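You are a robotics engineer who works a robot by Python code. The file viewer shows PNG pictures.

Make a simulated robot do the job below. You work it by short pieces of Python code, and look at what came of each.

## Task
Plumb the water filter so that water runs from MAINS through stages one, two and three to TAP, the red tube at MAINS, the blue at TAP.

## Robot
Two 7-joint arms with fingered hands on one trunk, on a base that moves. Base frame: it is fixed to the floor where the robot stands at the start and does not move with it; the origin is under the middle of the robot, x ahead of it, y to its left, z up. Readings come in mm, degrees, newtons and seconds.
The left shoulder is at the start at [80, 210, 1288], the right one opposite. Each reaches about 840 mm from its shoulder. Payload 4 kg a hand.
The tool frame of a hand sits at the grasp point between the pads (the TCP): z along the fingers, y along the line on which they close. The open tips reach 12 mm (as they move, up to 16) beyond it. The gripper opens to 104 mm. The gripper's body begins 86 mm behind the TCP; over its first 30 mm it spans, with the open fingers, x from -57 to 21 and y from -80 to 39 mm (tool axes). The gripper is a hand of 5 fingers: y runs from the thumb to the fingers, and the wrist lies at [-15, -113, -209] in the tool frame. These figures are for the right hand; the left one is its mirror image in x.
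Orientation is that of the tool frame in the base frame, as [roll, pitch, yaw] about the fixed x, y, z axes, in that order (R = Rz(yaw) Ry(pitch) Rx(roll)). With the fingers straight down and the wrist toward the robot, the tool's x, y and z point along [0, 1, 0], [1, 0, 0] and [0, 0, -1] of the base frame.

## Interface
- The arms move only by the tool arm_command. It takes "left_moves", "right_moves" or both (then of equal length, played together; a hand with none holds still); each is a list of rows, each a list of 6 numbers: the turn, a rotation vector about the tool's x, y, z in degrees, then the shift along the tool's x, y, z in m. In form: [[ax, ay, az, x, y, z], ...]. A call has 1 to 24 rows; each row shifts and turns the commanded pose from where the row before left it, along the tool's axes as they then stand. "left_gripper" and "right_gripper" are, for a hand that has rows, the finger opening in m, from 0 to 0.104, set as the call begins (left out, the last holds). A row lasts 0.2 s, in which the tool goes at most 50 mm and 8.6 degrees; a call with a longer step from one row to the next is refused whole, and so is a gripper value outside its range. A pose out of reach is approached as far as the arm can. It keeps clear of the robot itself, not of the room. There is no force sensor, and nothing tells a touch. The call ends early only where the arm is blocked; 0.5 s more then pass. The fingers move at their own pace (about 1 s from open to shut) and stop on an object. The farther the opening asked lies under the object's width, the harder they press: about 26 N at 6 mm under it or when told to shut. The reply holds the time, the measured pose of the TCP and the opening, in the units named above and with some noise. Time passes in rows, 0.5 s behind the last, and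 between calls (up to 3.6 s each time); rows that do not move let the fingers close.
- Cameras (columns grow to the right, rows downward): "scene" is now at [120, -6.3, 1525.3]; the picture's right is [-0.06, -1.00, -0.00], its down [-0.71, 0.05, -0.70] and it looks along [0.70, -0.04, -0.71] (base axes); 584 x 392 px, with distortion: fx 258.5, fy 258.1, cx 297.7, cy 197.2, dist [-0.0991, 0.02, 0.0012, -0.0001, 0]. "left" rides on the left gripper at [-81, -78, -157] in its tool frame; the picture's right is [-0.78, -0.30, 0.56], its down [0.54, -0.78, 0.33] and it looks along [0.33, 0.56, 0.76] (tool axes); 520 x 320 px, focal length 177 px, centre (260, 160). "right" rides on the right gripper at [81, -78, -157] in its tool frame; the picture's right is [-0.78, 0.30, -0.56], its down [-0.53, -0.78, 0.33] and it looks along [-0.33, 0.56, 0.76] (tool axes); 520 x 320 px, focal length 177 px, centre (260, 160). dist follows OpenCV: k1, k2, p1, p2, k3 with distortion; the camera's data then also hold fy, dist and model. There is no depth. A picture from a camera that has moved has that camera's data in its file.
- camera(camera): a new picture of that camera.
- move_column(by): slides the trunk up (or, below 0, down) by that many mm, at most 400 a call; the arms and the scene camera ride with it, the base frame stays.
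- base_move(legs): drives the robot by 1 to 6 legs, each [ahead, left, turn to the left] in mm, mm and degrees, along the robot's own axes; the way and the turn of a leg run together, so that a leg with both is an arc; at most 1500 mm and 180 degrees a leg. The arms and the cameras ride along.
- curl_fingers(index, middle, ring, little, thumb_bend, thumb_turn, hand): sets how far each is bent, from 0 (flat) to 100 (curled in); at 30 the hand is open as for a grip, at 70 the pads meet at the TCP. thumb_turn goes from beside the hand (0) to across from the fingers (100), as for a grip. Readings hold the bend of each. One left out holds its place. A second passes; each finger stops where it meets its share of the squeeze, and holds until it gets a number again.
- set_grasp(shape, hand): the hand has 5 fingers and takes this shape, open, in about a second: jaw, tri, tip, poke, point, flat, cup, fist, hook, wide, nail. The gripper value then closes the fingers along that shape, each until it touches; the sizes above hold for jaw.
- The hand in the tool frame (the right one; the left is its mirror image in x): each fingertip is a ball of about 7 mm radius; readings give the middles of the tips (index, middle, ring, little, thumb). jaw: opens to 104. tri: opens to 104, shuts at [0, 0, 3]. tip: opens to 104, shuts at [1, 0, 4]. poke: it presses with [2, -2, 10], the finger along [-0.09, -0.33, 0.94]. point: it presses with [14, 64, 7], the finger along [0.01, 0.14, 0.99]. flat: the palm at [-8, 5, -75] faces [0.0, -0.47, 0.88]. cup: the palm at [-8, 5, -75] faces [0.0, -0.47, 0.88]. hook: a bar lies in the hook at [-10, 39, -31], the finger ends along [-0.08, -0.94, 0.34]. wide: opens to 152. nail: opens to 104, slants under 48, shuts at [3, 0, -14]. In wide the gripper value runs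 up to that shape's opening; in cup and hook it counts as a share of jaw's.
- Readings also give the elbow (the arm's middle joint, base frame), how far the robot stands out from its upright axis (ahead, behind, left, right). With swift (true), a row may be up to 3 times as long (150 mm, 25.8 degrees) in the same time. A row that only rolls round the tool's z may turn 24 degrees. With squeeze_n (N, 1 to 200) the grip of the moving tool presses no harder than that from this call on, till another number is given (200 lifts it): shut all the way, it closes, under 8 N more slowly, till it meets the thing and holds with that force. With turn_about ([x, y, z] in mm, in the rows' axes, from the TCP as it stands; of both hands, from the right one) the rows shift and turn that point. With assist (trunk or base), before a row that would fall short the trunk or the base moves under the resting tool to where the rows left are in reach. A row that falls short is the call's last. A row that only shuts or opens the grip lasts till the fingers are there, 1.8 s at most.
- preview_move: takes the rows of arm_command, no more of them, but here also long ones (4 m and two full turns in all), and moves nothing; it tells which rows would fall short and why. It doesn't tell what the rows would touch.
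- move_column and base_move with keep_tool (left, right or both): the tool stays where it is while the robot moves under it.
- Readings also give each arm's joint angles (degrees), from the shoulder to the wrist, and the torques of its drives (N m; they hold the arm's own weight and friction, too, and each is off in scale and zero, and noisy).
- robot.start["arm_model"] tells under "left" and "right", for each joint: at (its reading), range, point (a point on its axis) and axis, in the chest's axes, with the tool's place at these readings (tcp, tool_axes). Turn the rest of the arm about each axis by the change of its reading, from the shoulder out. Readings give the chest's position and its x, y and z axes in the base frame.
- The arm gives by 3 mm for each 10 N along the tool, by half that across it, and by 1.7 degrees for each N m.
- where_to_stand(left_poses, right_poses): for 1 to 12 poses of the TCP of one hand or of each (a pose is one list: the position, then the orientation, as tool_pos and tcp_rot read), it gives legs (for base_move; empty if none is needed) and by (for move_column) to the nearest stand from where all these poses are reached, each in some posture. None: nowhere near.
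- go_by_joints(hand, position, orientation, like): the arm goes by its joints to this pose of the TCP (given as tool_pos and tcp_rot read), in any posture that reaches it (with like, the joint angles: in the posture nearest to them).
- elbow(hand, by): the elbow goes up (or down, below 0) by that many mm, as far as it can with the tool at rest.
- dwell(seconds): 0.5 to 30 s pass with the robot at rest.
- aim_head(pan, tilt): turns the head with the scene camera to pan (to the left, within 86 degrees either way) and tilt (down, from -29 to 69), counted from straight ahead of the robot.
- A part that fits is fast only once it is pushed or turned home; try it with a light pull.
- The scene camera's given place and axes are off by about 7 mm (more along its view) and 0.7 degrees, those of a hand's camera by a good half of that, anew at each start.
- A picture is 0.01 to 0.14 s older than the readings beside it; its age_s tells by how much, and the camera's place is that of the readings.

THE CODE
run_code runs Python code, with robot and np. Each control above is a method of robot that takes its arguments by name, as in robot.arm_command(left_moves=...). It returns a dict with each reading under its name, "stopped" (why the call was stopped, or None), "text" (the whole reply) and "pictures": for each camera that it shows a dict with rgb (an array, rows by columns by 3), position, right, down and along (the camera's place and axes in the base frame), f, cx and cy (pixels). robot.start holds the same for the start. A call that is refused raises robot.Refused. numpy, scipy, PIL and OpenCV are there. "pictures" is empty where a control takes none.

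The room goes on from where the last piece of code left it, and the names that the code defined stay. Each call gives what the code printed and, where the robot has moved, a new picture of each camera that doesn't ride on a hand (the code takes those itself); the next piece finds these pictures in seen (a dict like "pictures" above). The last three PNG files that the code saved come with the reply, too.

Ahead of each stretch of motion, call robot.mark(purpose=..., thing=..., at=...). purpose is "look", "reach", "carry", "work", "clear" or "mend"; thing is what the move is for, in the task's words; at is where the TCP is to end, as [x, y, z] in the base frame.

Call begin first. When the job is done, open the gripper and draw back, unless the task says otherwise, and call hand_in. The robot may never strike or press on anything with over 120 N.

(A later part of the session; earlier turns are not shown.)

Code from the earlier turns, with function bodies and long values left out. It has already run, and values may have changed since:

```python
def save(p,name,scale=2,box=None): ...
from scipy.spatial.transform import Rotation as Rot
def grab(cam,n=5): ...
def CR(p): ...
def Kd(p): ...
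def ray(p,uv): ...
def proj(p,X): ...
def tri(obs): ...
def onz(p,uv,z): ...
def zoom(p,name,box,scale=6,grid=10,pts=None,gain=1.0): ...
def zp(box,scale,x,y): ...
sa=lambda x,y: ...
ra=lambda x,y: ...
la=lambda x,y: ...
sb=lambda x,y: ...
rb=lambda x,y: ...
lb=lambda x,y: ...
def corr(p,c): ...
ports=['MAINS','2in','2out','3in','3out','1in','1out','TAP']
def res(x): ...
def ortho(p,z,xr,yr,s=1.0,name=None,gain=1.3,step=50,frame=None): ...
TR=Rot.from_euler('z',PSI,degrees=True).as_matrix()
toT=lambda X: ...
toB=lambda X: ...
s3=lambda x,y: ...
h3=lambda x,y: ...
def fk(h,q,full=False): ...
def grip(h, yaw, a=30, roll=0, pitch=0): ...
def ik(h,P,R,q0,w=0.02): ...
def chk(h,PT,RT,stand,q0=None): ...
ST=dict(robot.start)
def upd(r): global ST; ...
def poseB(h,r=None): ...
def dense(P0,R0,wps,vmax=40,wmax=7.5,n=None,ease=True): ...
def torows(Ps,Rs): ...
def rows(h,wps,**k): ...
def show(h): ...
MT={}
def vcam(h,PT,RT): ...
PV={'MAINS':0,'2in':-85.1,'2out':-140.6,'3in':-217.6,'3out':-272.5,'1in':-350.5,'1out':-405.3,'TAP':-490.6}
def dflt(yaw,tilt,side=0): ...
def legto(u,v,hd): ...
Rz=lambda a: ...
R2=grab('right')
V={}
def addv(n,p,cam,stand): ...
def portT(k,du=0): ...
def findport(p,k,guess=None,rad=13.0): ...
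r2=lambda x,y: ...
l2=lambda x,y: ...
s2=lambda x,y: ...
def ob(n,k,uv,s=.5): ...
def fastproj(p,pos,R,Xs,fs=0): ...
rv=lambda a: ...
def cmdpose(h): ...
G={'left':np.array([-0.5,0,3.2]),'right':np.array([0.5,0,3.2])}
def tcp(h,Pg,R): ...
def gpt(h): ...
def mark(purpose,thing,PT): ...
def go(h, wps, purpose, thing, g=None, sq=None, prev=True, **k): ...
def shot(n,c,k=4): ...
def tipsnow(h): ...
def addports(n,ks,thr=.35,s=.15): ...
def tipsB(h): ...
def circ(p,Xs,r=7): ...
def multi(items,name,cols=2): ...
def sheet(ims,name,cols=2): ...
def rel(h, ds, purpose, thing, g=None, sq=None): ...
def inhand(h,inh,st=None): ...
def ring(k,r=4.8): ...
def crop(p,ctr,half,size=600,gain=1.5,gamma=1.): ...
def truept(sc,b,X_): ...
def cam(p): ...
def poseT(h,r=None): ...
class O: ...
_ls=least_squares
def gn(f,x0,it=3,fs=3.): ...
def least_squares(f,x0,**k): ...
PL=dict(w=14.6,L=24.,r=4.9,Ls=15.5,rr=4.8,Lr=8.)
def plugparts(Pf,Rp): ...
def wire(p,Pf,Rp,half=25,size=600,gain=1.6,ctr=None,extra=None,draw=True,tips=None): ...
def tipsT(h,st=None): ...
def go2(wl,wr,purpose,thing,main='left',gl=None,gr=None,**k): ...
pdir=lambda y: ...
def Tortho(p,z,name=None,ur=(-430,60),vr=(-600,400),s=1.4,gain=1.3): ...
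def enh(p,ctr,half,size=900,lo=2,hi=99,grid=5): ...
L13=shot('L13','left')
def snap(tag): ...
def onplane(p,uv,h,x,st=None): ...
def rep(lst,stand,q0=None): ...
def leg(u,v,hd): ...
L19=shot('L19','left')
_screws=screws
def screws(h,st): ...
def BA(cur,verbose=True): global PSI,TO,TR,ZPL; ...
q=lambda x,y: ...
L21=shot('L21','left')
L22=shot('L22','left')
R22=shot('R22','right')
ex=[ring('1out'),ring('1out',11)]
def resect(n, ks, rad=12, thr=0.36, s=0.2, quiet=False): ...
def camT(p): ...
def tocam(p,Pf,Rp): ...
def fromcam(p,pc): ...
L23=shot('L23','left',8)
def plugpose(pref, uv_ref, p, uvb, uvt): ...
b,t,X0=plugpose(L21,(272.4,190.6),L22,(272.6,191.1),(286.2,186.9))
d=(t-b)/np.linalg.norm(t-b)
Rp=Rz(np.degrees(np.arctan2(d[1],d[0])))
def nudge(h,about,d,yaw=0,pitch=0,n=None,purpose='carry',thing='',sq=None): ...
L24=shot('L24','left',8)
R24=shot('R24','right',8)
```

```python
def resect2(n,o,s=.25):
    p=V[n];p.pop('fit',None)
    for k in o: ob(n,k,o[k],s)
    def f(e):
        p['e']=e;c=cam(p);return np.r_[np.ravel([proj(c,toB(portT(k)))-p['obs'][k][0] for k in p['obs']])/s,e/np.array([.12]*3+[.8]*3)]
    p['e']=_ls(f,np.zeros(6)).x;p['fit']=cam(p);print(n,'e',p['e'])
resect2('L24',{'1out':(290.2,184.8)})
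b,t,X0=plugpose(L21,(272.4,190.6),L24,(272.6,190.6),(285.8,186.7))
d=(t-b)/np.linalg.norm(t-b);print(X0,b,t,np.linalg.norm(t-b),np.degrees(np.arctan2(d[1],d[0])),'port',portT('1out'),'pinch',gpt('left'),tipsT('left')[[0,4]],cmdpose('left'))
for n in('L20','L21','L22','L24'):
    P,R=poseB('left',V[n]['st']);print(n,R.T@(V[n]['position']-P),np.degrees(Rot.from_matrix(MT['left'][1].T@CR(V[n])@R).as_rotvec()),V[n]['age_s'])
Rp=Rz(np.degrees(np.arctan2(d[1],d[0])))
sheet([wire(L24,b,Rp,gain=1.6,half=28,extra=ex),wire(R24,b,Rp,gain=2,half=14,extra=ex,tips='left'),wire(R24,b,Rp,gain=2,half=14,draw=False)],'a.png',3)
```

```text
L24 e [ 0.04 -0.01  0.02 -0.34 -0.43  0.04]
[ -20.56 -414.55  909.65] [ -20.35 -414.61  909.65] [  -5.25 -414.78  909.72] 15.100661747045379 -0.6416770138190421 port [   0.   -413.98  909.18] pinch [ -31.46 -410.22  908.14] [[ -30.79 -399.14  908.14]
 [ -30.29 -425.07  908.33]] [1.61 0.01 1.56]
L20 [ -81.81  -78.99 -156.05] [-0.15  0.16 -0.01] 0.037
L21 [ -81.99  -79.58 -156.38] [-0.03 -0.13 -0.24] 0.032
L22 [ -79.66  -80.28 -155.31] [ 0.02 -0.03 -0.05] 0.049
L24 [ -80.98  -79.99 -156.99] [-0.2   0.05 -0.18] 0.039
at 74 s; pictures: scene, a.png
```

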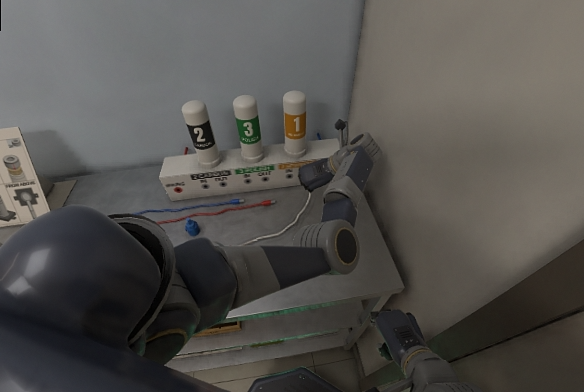

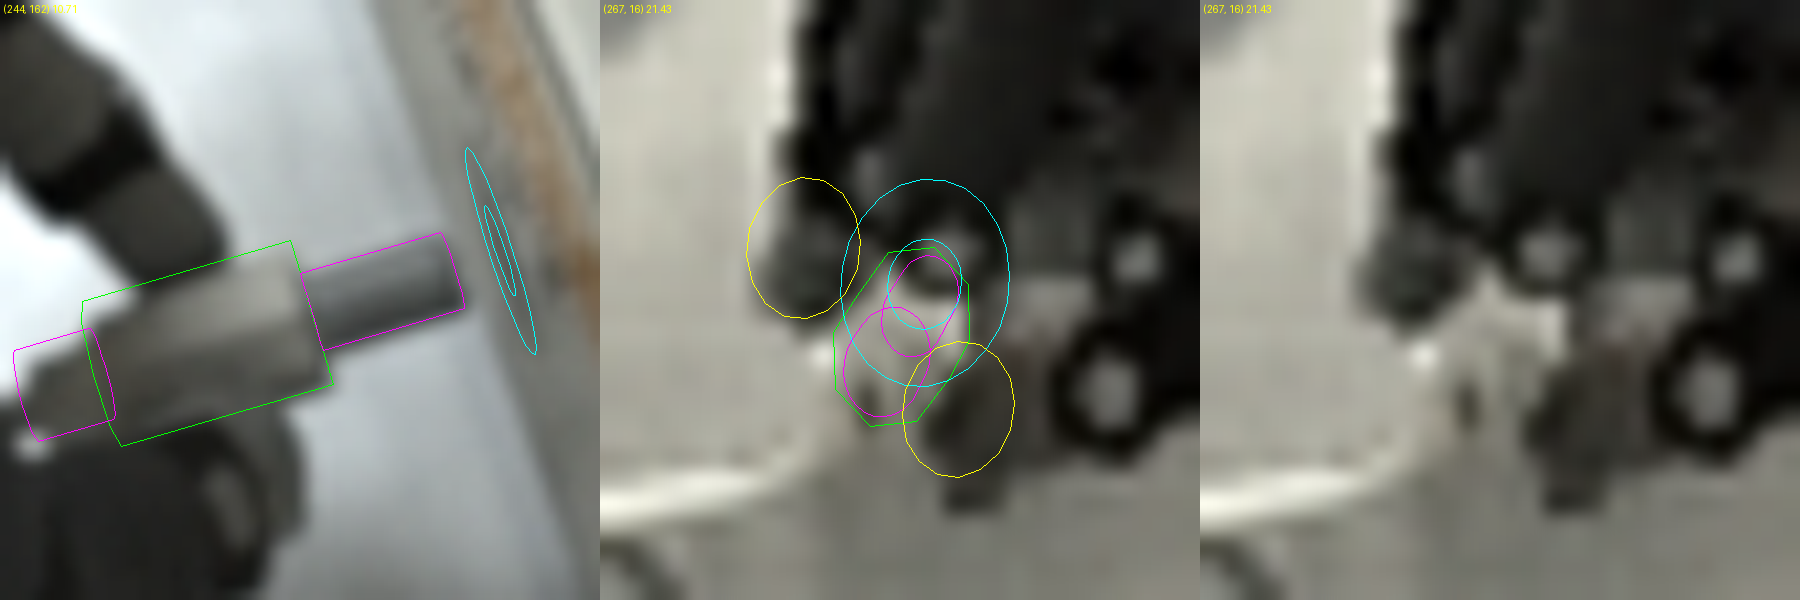

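```python
rel('left',[(3,0.5,0.2),(3,0,0),(3,0,0)],'work','white tube into 1 OUT')
L25=shot('L25','left',6);resect('L25',['3out','1in'],thr=.5);print(ST['left_fingertips'],cmdpose('left'),camT(L25)[0]-camT(L24)[0])
sheet([enh(L24,(272,190),25,lo=5),enh(L25,(272,190),25,lo=5)],'a.png')
```

```text
pinch [ -20.86 -410.02  908.73] moved [10.61  0.2   0.59] turn [-0.   0.1 -0.1] open 10.5 stopped None tq [0.7, 20.92, -3.09, 5.96, -1.36, 0.19, 0.16]
  L25 3out [255.37 109.68] [0.48 0.52] 0.59
  L25 1in [270.06 151.4 ] [1.3  2.04] 0.47
L25 e [ 0.16 -0.1  -0.01 -1.13 -1.79 -0.02] ['1in']
[[-1.3, 11.0, 4.1], [7.7, -2.9, -58.2], [24.8, -4.0, -65.0], [37.3, -5.9, -71.1], [-0.8, -14.4, 3.2]] [-0.48  0.14  1.02] [9.37 3.74 1.22]
at 75 s; pictures: scene, a.png
```

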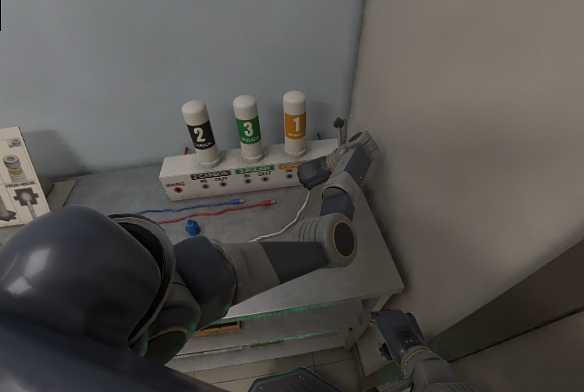

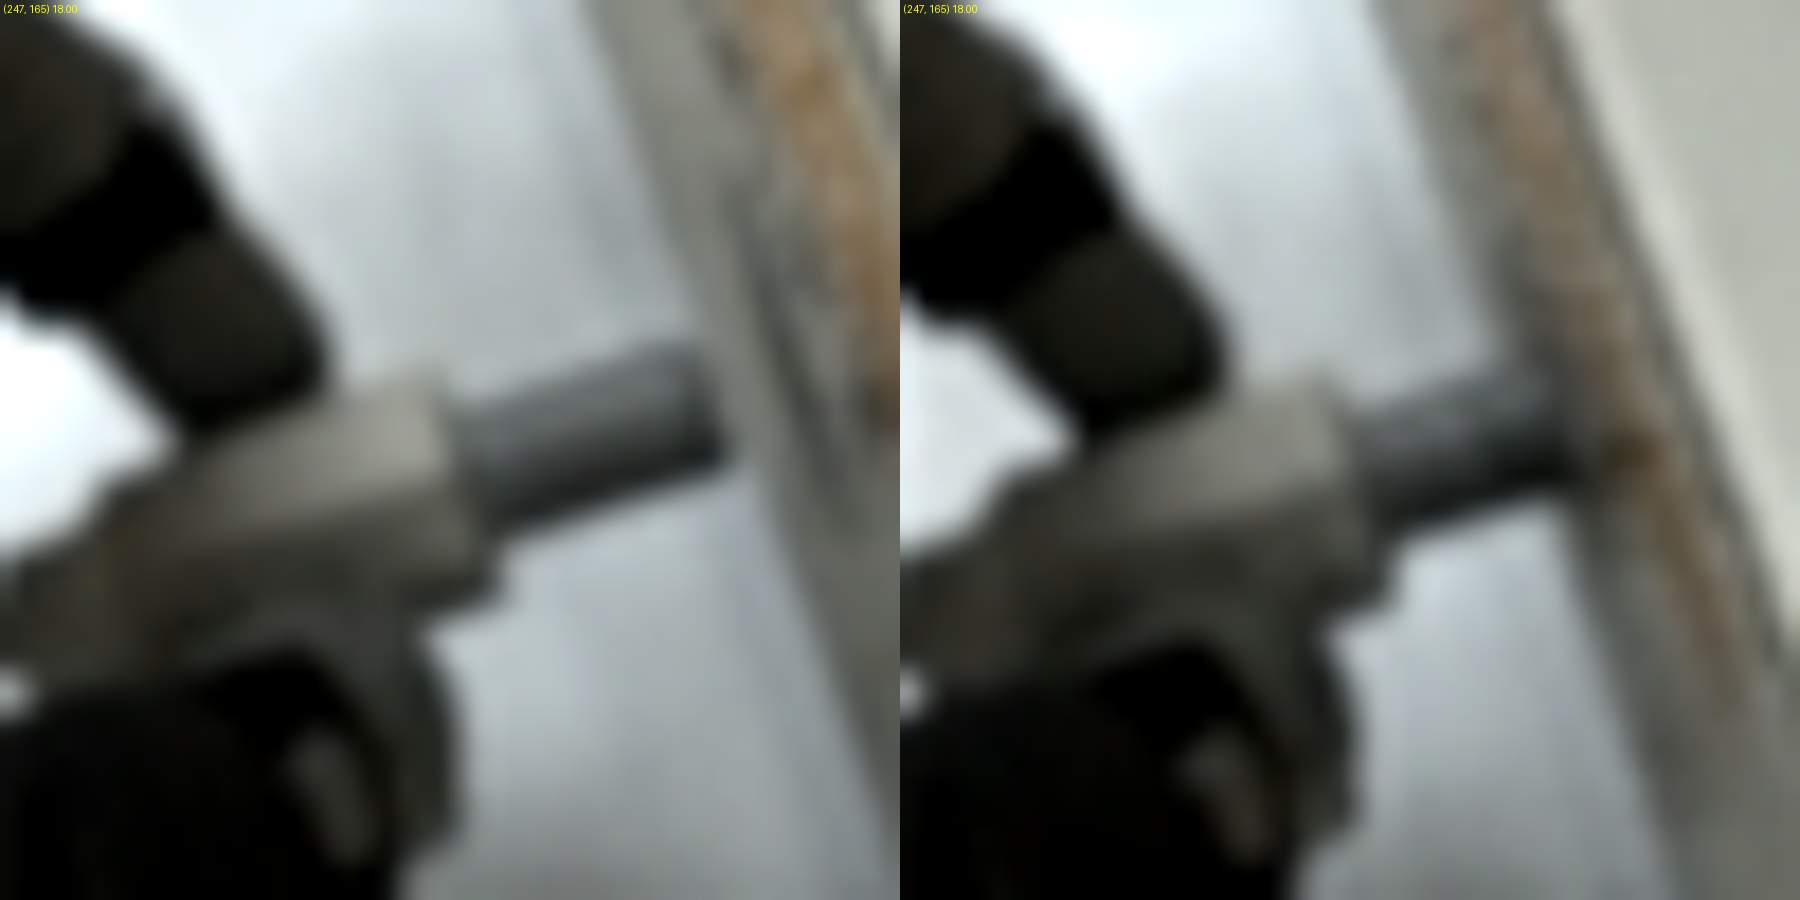

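```python
L25['obs']={};L25['e']=np.zeros(6);L25.pop('fit',None)
tq0=np.array(ST['left_joint torques'])
rel('left',[(4,0,0),(4,0,0),(3.5,0,0),(3,0,0),(0,0,0)],'work','white tube into 1 OUT',sq=20)
L26=shot('L26','left',6);R26=shot('R26','right',6);print(ST['left_fingertips'],cmdpose('left'),camT(L26)[0]-camT(L24)[0],np.array(ST['left_joint torques'])-tq0)
sheet([enh(L26,(266,190),25,lo=5),enh(R26,(283,31),14,lo=5)],'a.png');zoom(L26,'l.png',(130,60,390,300),4,grid=0,gain=1.8)
```

```text
pinch [ -12.97 -411.21  909.9 ] moved [ 7.9  -1.2   1.18] turn [0.08 0.31 0.25] open 10.5 stopped None tq [2.93, 22.3, -3.8, 7.94, -2.27, 1.72, 0.37]
[[-1.3, 11.0, 4.1], [7.7, -2.9, -58.2], [24.8, -4.0, -65.0], [37.3, -5.9, -71.1], [1.7, -11.6, 1.6]] [ 6.23  2.66 -0.4 ] [20.75 -0.74 -0.07] [ 2.23  1.38 -0.71  1.98 -0.91  1.53  0.21]
at 76 s; pictures: scene, a.png, l.png
```

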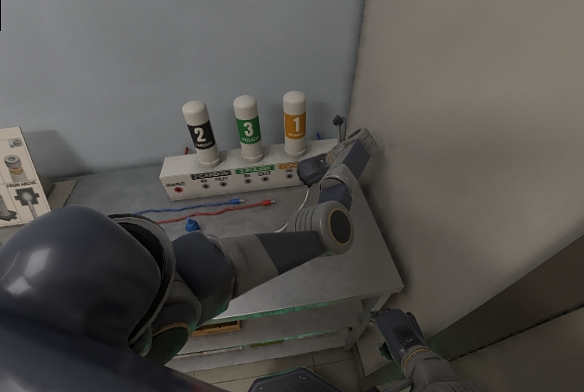

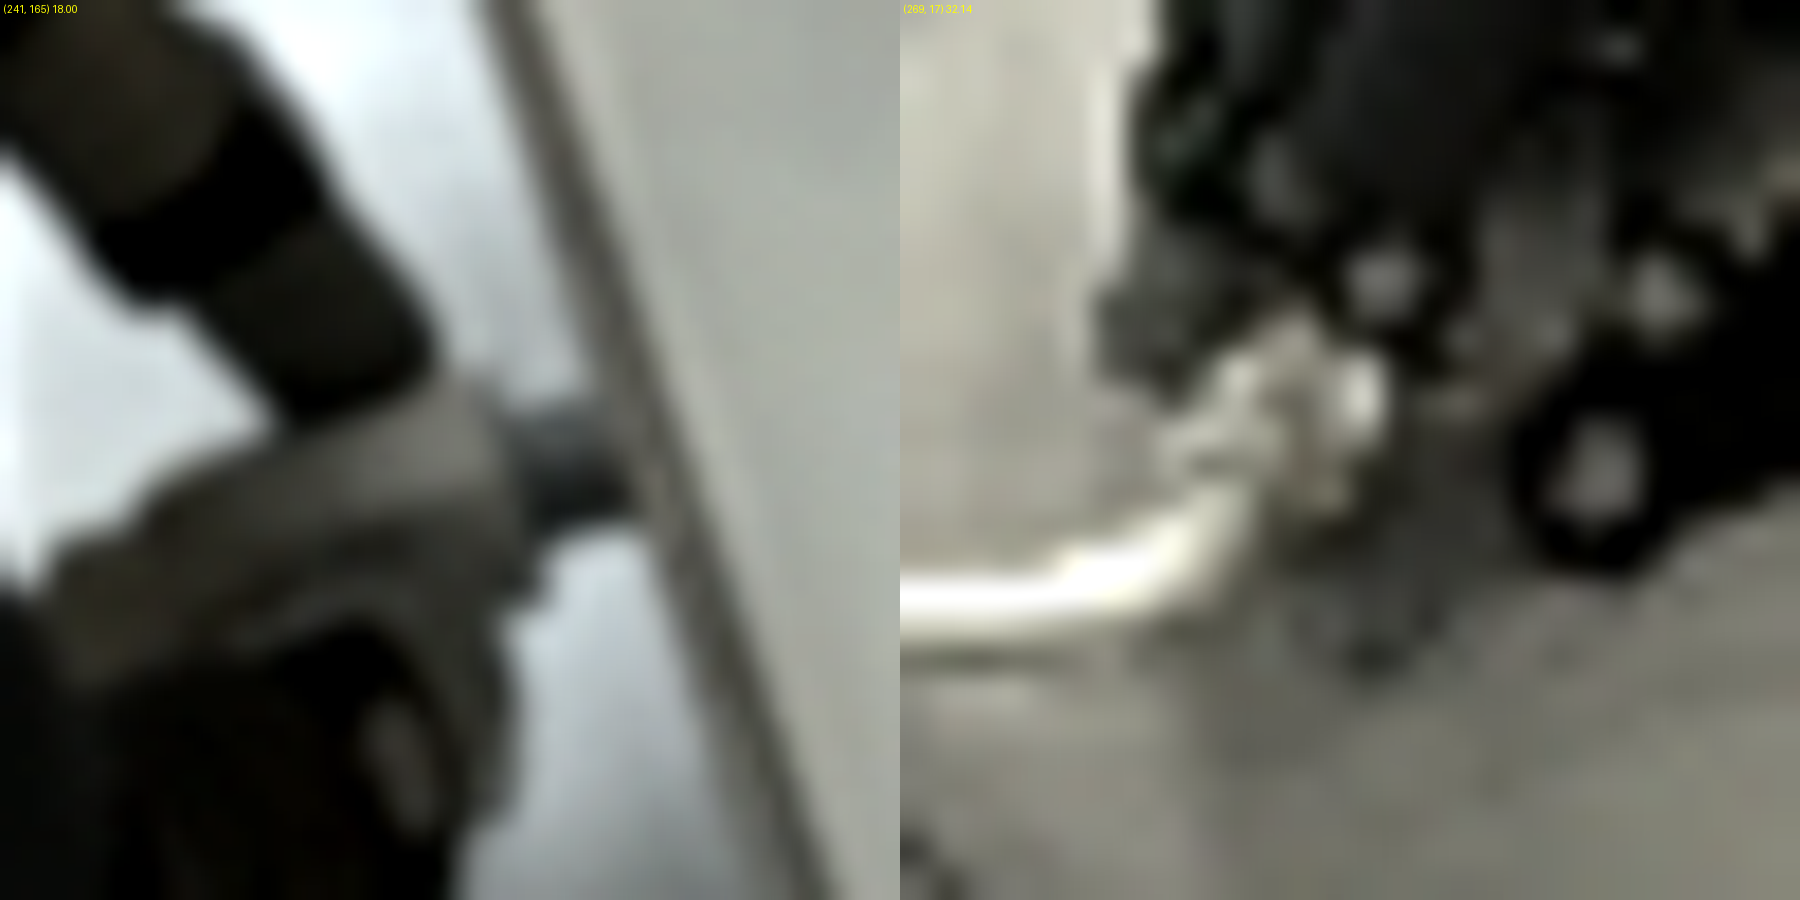

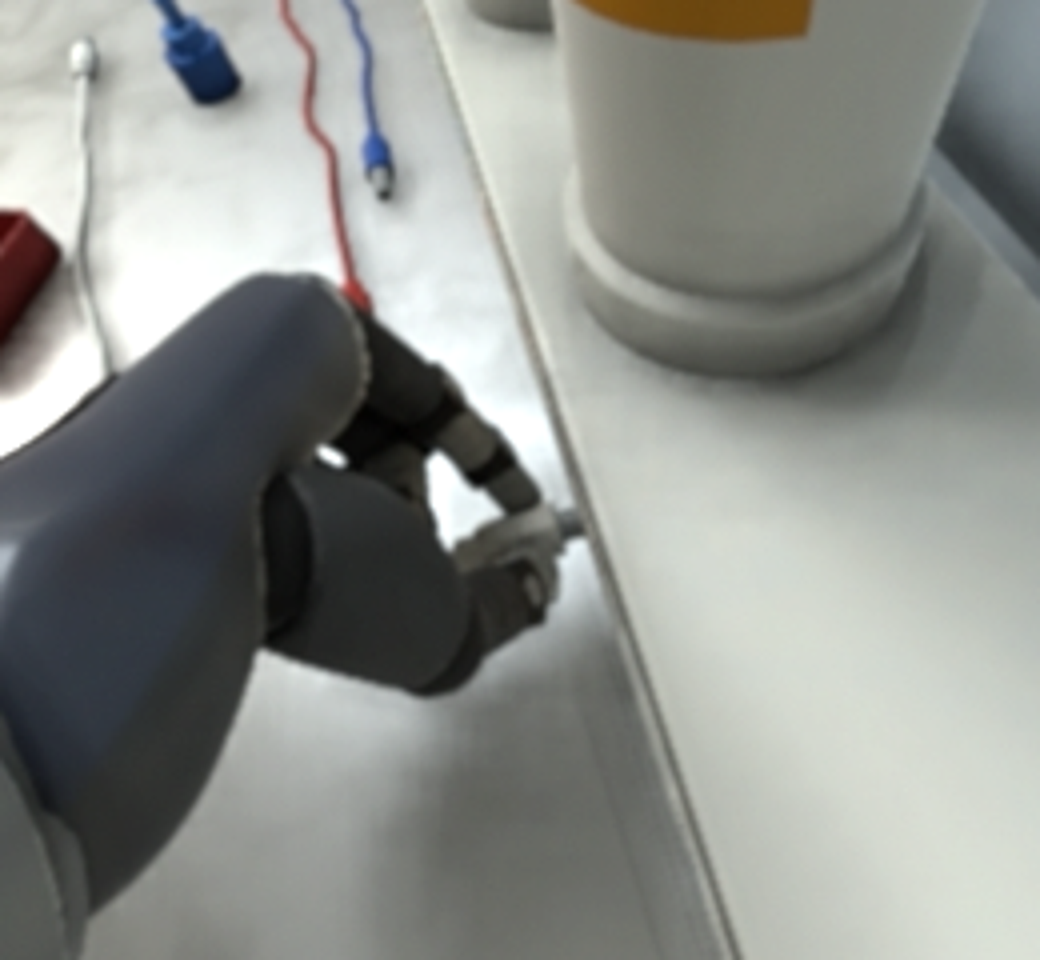

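```python
def force(h,dtq,st=None):
    st=st or ST;W,U=_screws(h,st);P,R=poseB(h,st);X_=P+R@G[h]
    J=(np.cross(W[:,:7].T,X_)+U[:,:7].T)*180/np.pi/1000
    w=np.array([1/.6,1/.6,1/.5,1/.5,1/.2,1/.2,1/.12])
    F_=np.linalg.lstsq(J*w[:,None],np.array(dtq)*w,rcond=None)[0];return TR.T@F_,np.array(dtq)-J@F_
print(force('left',np.array(ST['left_joint torques'])-tq0))
print(force('left',np.array(L25['st']['left_joint torques'])-L24['st']['left_joint torques']))
L27=shot('L27','left',6);S27=shot('S27','scene')
b=toT(onz(cam(L27),(268.7,190.9),909.2));print(b,camT(L27)[0])
sheet([wire(L27,np.array([-7,PV['1out'],909.2]),Rz(0),gain=2,half=28,extra=ex,tips='left'),wire(R26,np.array([-7,PV['1out'],909.2]),Rz(0),gain=2,half=14,extra=ex,tips='left'),wire(L27,np.array([-7,PV['1out'],909.2]),Rz(0),gain=2,half=28,draw=False)],'a.png',3)
```

```text
(array([ 8.32,  0.15, -0.42]), array([-0.09, -0.04,  0.36,  0.7 ,  0.06,  0.02, -0.04]))
(array([ 0.88, -0.82,  0.99]), array([ 0.43,  0.3 , -0.22, -0.36,  0.08, -0.04,  0.02]))
[  -5.76 -413.46  909.15] [  -0.43 -491.91 1092.3 ]
at 76 s; pictures: a.png
```

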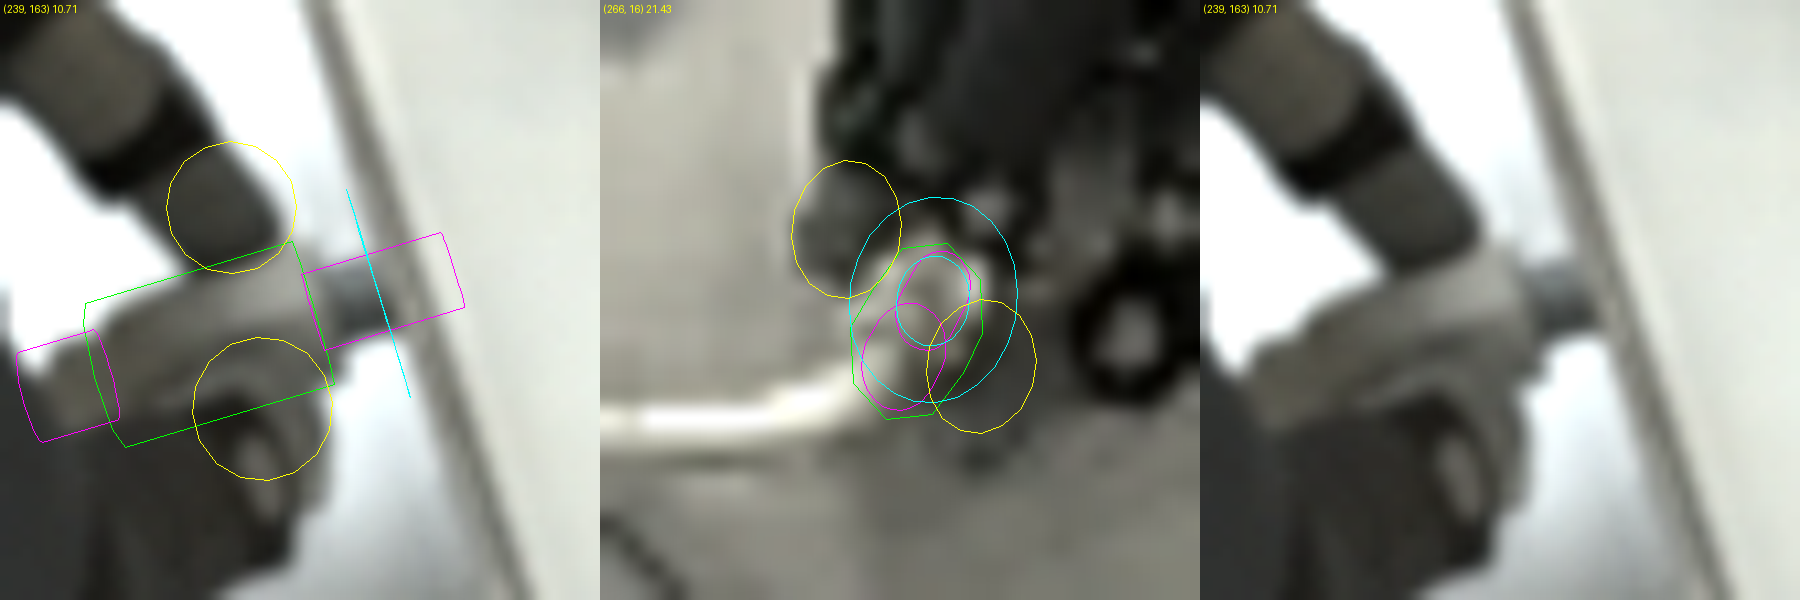

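```python
rel('left',[(-3.5,0,0),(-3.5,0,0)],'work','white tube into 1 OUT')
print(ST['left_fingertips'][0],ST['left_fingertips'][4],cmdpose('left'));La=shot('La','left',3)
rel('left',[(0,0,0),(0,0,0),(-7,0,0),(-7,0,0),(-7,0,0)],'work','white tube into 1 OUT',g=22)
print(ST['left_fingertips'][0],ST['left_fingertips'][4],cmdpose('left'));Lb=shot('Lb','left',6);Rb=shot('Rb','right',6)
Pp=np.array([-6,PV['1out'],909.2])
sheet([wire(La,Pp,Rz(0),gain=2,half=32,tips='left'),wire(Lb,Pp,Rz(0),gain=2,half=32,tips='left'),wire(Rb,Pp,Rz(0),gain=2,half=14,extra=ex,tips='left'),wire(La,Pp,Rz(0),gain=2,half=32,draw=False),wire(Lb,Pp,Rz(0),gain=2,half=32,draw=False),wire(Rb,Pp,Rz(0),gain=2,half=14,draw=False)],'a.png',3)
```

```text
pinch [ -14.81 -411.41  910.82] moved [-1.86 -0.19  0.91] turn [-0.16 -0.41 -0.09] open 10.4 stopped None tq [0.85, 18.76, -2.36, 6.24, -1.2, 0.51, 0.0]
[-2.1, 11.1, 3.7] [-0.2, -12.7, 1.6] [ 1.17  1.96 -1.21]
pinch [ -35.06 -409.98  908.95] moved [-20.25   1.44  -1.87] turn [-0.09 -0.11 -0.15] open 21.9 stopped None tq [0.79, 19.17, -2.79, 5.56, -1.19, -0.16, 0.08]
[-0.4, 17.6, 3.7] [-0.1, -18.9, 2.4] [0.54 0.41 1.05]
at 79 s; pictures: scene, a.png
```

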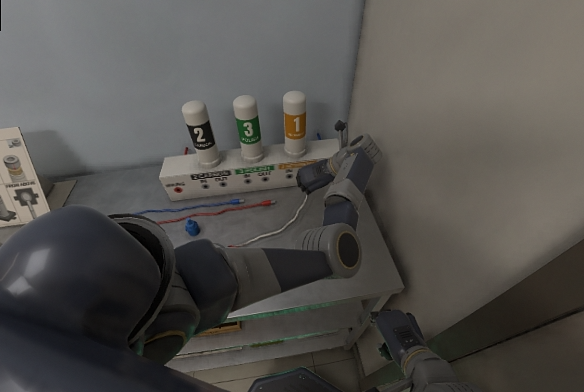

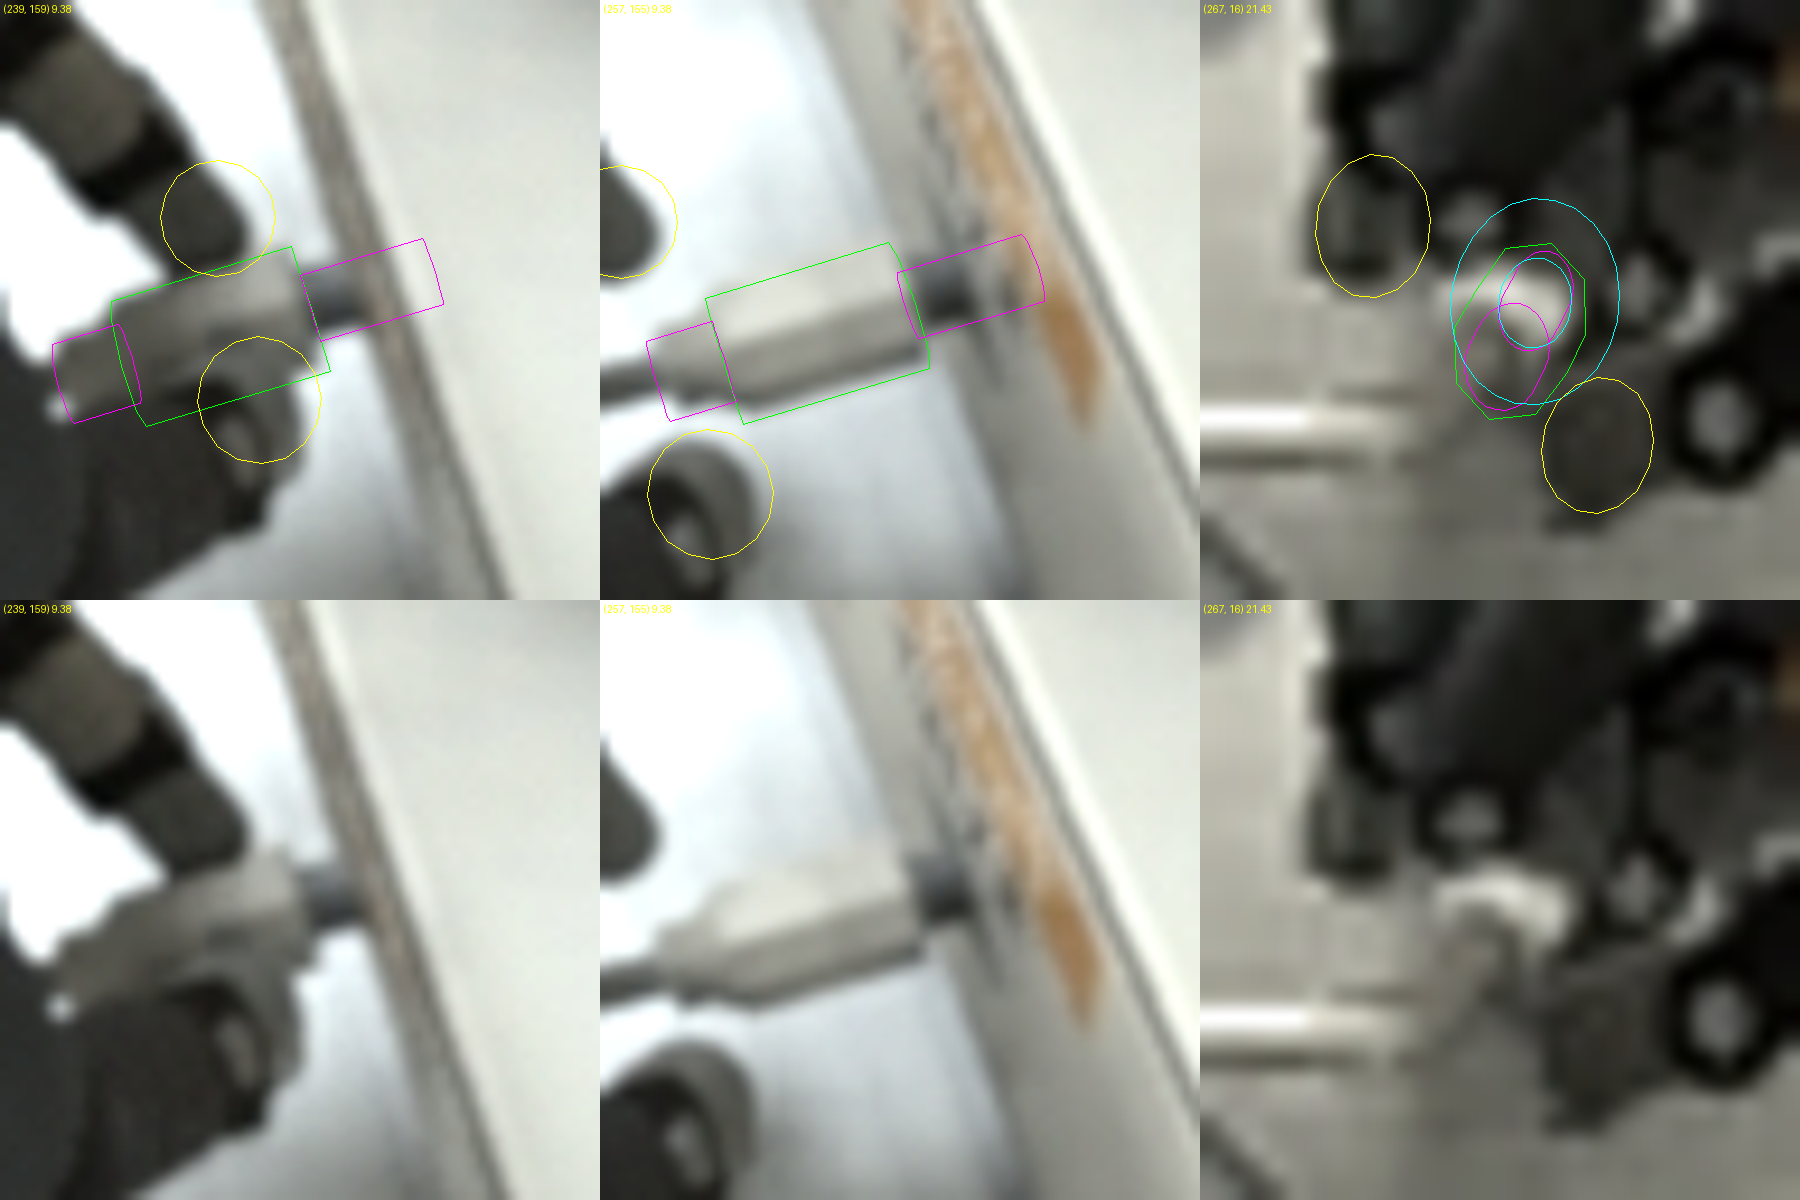

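```python
tq0=np.array(ST['left_joint torques']);log=[]
def step(h,ds,thing,tag,**k):
    rel(h,ds,'work',thing,**k);p=robot.camera(camera=h)['pictures'][h];p['cam']=h;p['st']=dict(ST);ft=ST[h+'_fingertips']
    Fv=force(h,np.array(ST[h+'_joint torques'])-tq0)[0];print('   ',tag,'F',Fv,ft[0],ft[4],'cam',camT(p)[0]);log.append((tag,p,None));return Fv
th='white tube into 1 OUT'
step('left',[(2,0,0),(0,0,0),(0,0,0)],th,'shut',g=0,sq=25)
Fv=step('left',[(4,0,0),(4,0,0),(3,0,0)],th,'push')
if Fv[0]<16: Fv=step('left',[(3,0,0),(3,0,0)],th,'push')
sheet([crop(p,(272,190),30,gain=2) for _,p,_ in log],'a.png',3)
```

```text
pinch [ -31.85 -409.65  908.25] moved [ 3.21  0.33 -0.7 ] turn [0. 0. 0.] open 6.2 stopped None tq [0.9, 19.3, -2.54, 5.62, -1.14, -0.14, 0.09]
    shut F [ 0.11 -0.03 -0.17] [-0.8, 7.6, 4.3] [0.3, -12.8, 3.2] cam [ -22.36 -490.35 1090.76]
pinch [ -29.8  -410.39  910.53] moved [ 2.09 -0.76  2.29] turn [0.23 0.72 0.43] open 0.8 stopped None tq [3.86, 23.86, -4.82, 8.05, -2.75, 2.2, 0.52]
    push F [11.69 -1.17  3.43] [-2.0, 7.7, 5.1] [1.5, -9.7, 2.8] cam [ -17.02 -490.39 1092.14]
pinch [ -28.88 -409.11  909.72] moved [ 0.94  1.27 -0.8 ] turn [0.07 0.31 0.14] open 0.3 stopped None tq [5.63, 25.76, -5.62, 9.76, -3.46, 3.32, 0.63]
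    push F [17.46 -1.34  4.36] [-0.2, 8.8, 4.1] [3.1, -8.8, 1.9] cam [ -15.47 -490.46 1093.03]
at 82 s; pictures: scene, a.png
```

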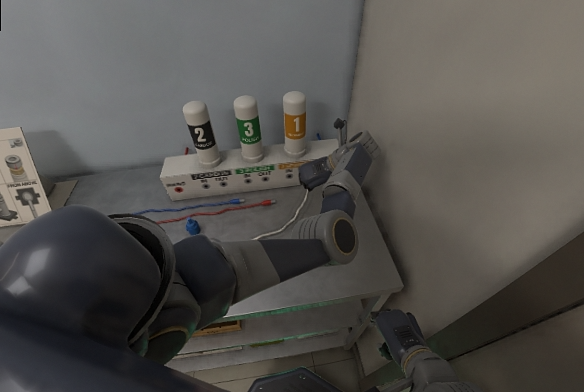

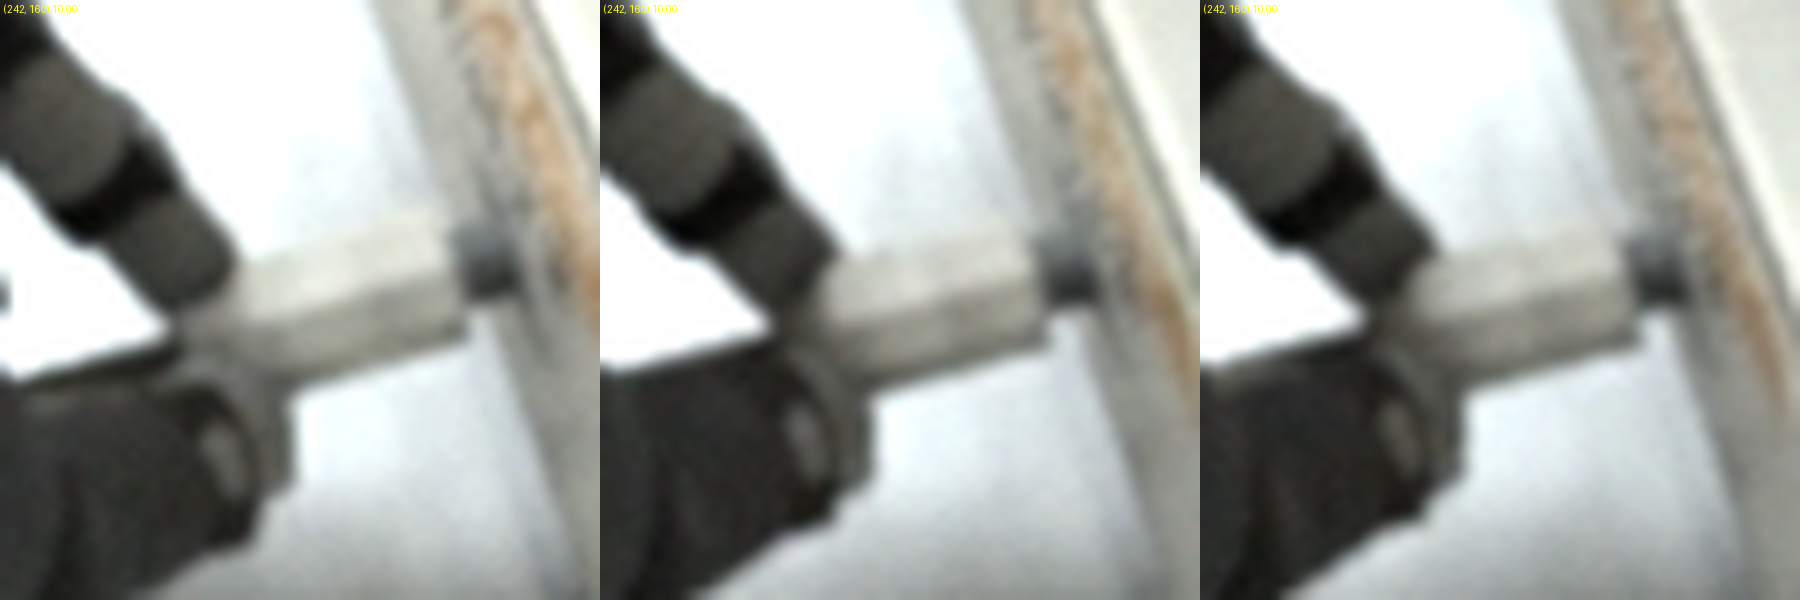

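```python
log=[]
step('left',[(-4,0,0),(-4,0,0),(-4,0,0),(-4,0,0)],th,'unload')
step('left',[(-3,0,0),(-3,0,0)],th,'pull')
sheet([crop(p,(272,190),30,900,gain=2) for _,p,_ in log],'a.png',2)
```

```text
pinch [ -31.16 -408.65  909.64] moved [-2.34  0.48 -0.09] turn [-0.3  -0.93 -0.37] open 0.3 stopped None tq [-0.22, 17.22, -2.25, 5.22, -0.66, -0.13, -0.18]
    unload F [-0.63 -0.63 -2.96] [-0.6, 7.9, 5.3] [1.9, -10.4, 3.4] cam [ -20.11 -490.25 1093.56]
pinch [ -33.06 -408.63  909.86] moved [-1.92  0.03  0.2 ] turn [ 0.03 -0.4  -0.2 ] open 0.2 stopped None tq [-1.87, 15.65, -1.12, 4.4, 0.07, -1.43, -0.47]
    pull F [-7.2  -0.23 -3.64] [-1.2, 7.9, 5.8] [1.0, -10.9, 3.0] cam [ -24.2  -489.1  1093.48]
at 84 s; pictures: scene, a.png
```

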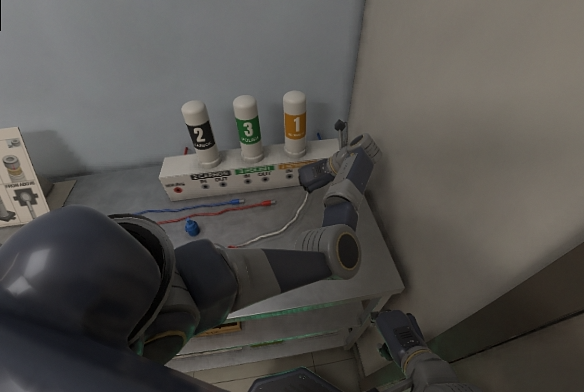

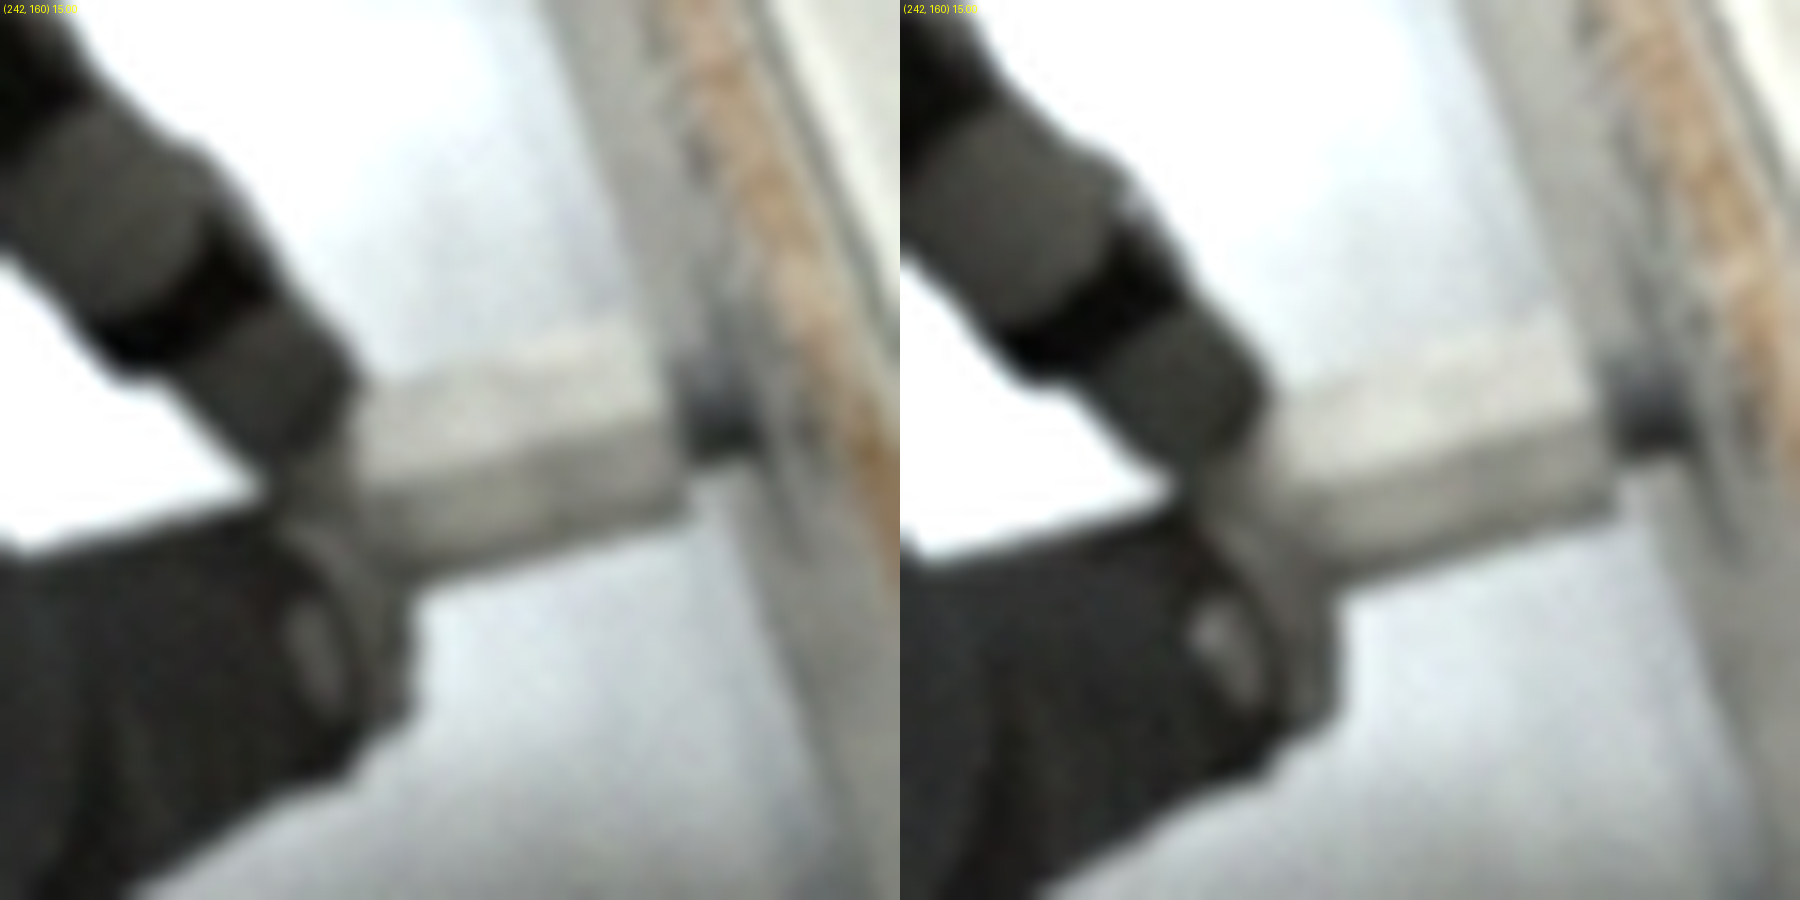

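```python
log=[]
Fv=step('left',[(6,0,0),(6,0,-.5),(6,0,-.5),(6,0,-.7),(5,0,-.7)],th,'push')
if Fv[0]>15 and Fv[0]<28: Fv=step('left',[(4,0,-.6),(4,0,-.6)],th,'push')
sheet([crop(p,(272,190),30,900,gain=2) for _,p,_ in log],'a.png',2)
```

```text
pinch [ -28.6  -410.76  909.4 ] moved [ 4.56 -2.17 -0.42] turn [0.34 1.73 0.82] open 0.2 stopped None tq [8.33, 26.76, -6.5, 10.85, -4.63, 5.07, 1.06]
    push F [27.64 -0.96  2.6 ] [-0.6, 9.2, 5.3] [4.7, -9.4, 2.2] cam [ -12.97 -490.81 1092.81]
pinch [ -14.15 -411.86  909.38] moved [14.43 -1.1  -0.02] turn [-0.15 -0.31  0.12] open 0.2 stopped None tq [7.5, 22.41, -4.0, 7.85, -3.58, 3.94, 0.62]
    push F [22.46  0.22 -4.24] [0.3, 13.0, 6.2] [16.0, -6.7, 0.8] cam [  -0.44 -491.24 1092.7 ]
at 86 s; pictures: scene, a.png
```

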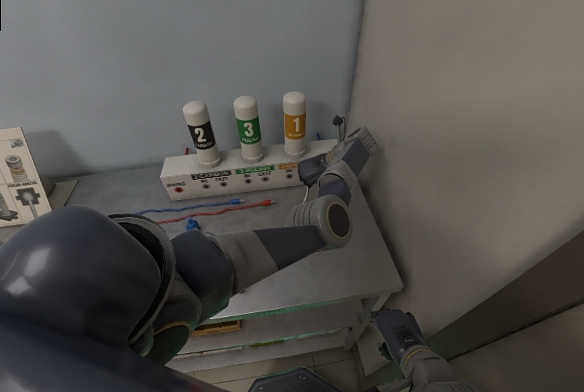

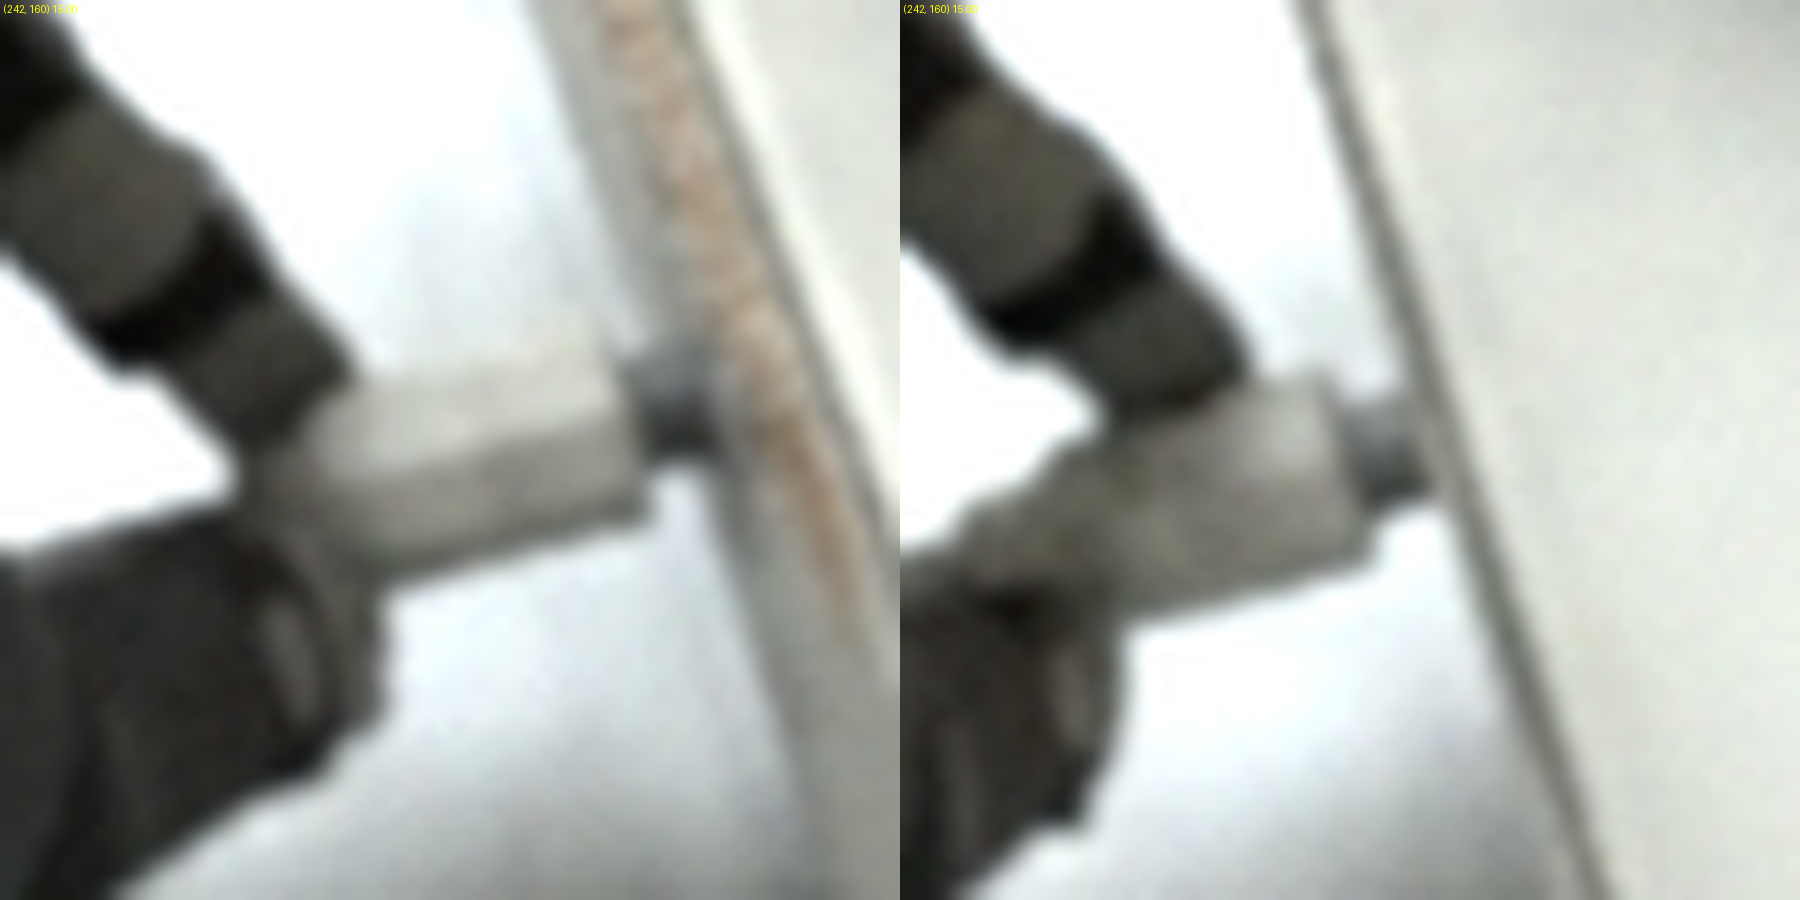

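```python
def plug_on_table(p,uvf,uvb):
    c=cam(p);f=toT(onz(c,uvf,ZPL));b=toT(onz(c,uvb,ZPL));return f,np.degrees(np.arctan2(*(f-b)[1::-1]))
PL.update(L=21.5,Lr=7.)
Pf=np.array([-64.3,-284.5,ZPL]);yw=-86
sheet([wire(L13,Pf,Rz(yw),gain=1.4,half=24),wire(L19,Pf,Rz(yw),gain=1.4,half=24),wire(R2,Pf,Rz(yw),gain=1.6,half=20)],'a.png',3)
rel('left',[(-7,0,1),(-8,0,1),(-8,0,1),(-3,0,0)],'clear','white tube')
print(force('left',np.array(ST['left_joint torques'])-tq0)[0],ST['left_fingertips'])
```

```text
pinch [ -23.12 -410.34  910.44] moved [-9.05  1.56  1.02] turn [-0.37 -1.33 -0.72] open 0.2 stopped None tq [-1.3, 14.3, -1.04, 3.73, 0.14, -1.06, -0.54]
[-5.12  0.01 -6.37] [[-1.3, 10.1, 5.1], [9.5, -2.8, -58.9], [26.5, -4.5, -65.8], [36.8, -5.2, -69.6], [7.8, -9.5, 2.7]]
at 87 s; pictures: scene, a.png
```

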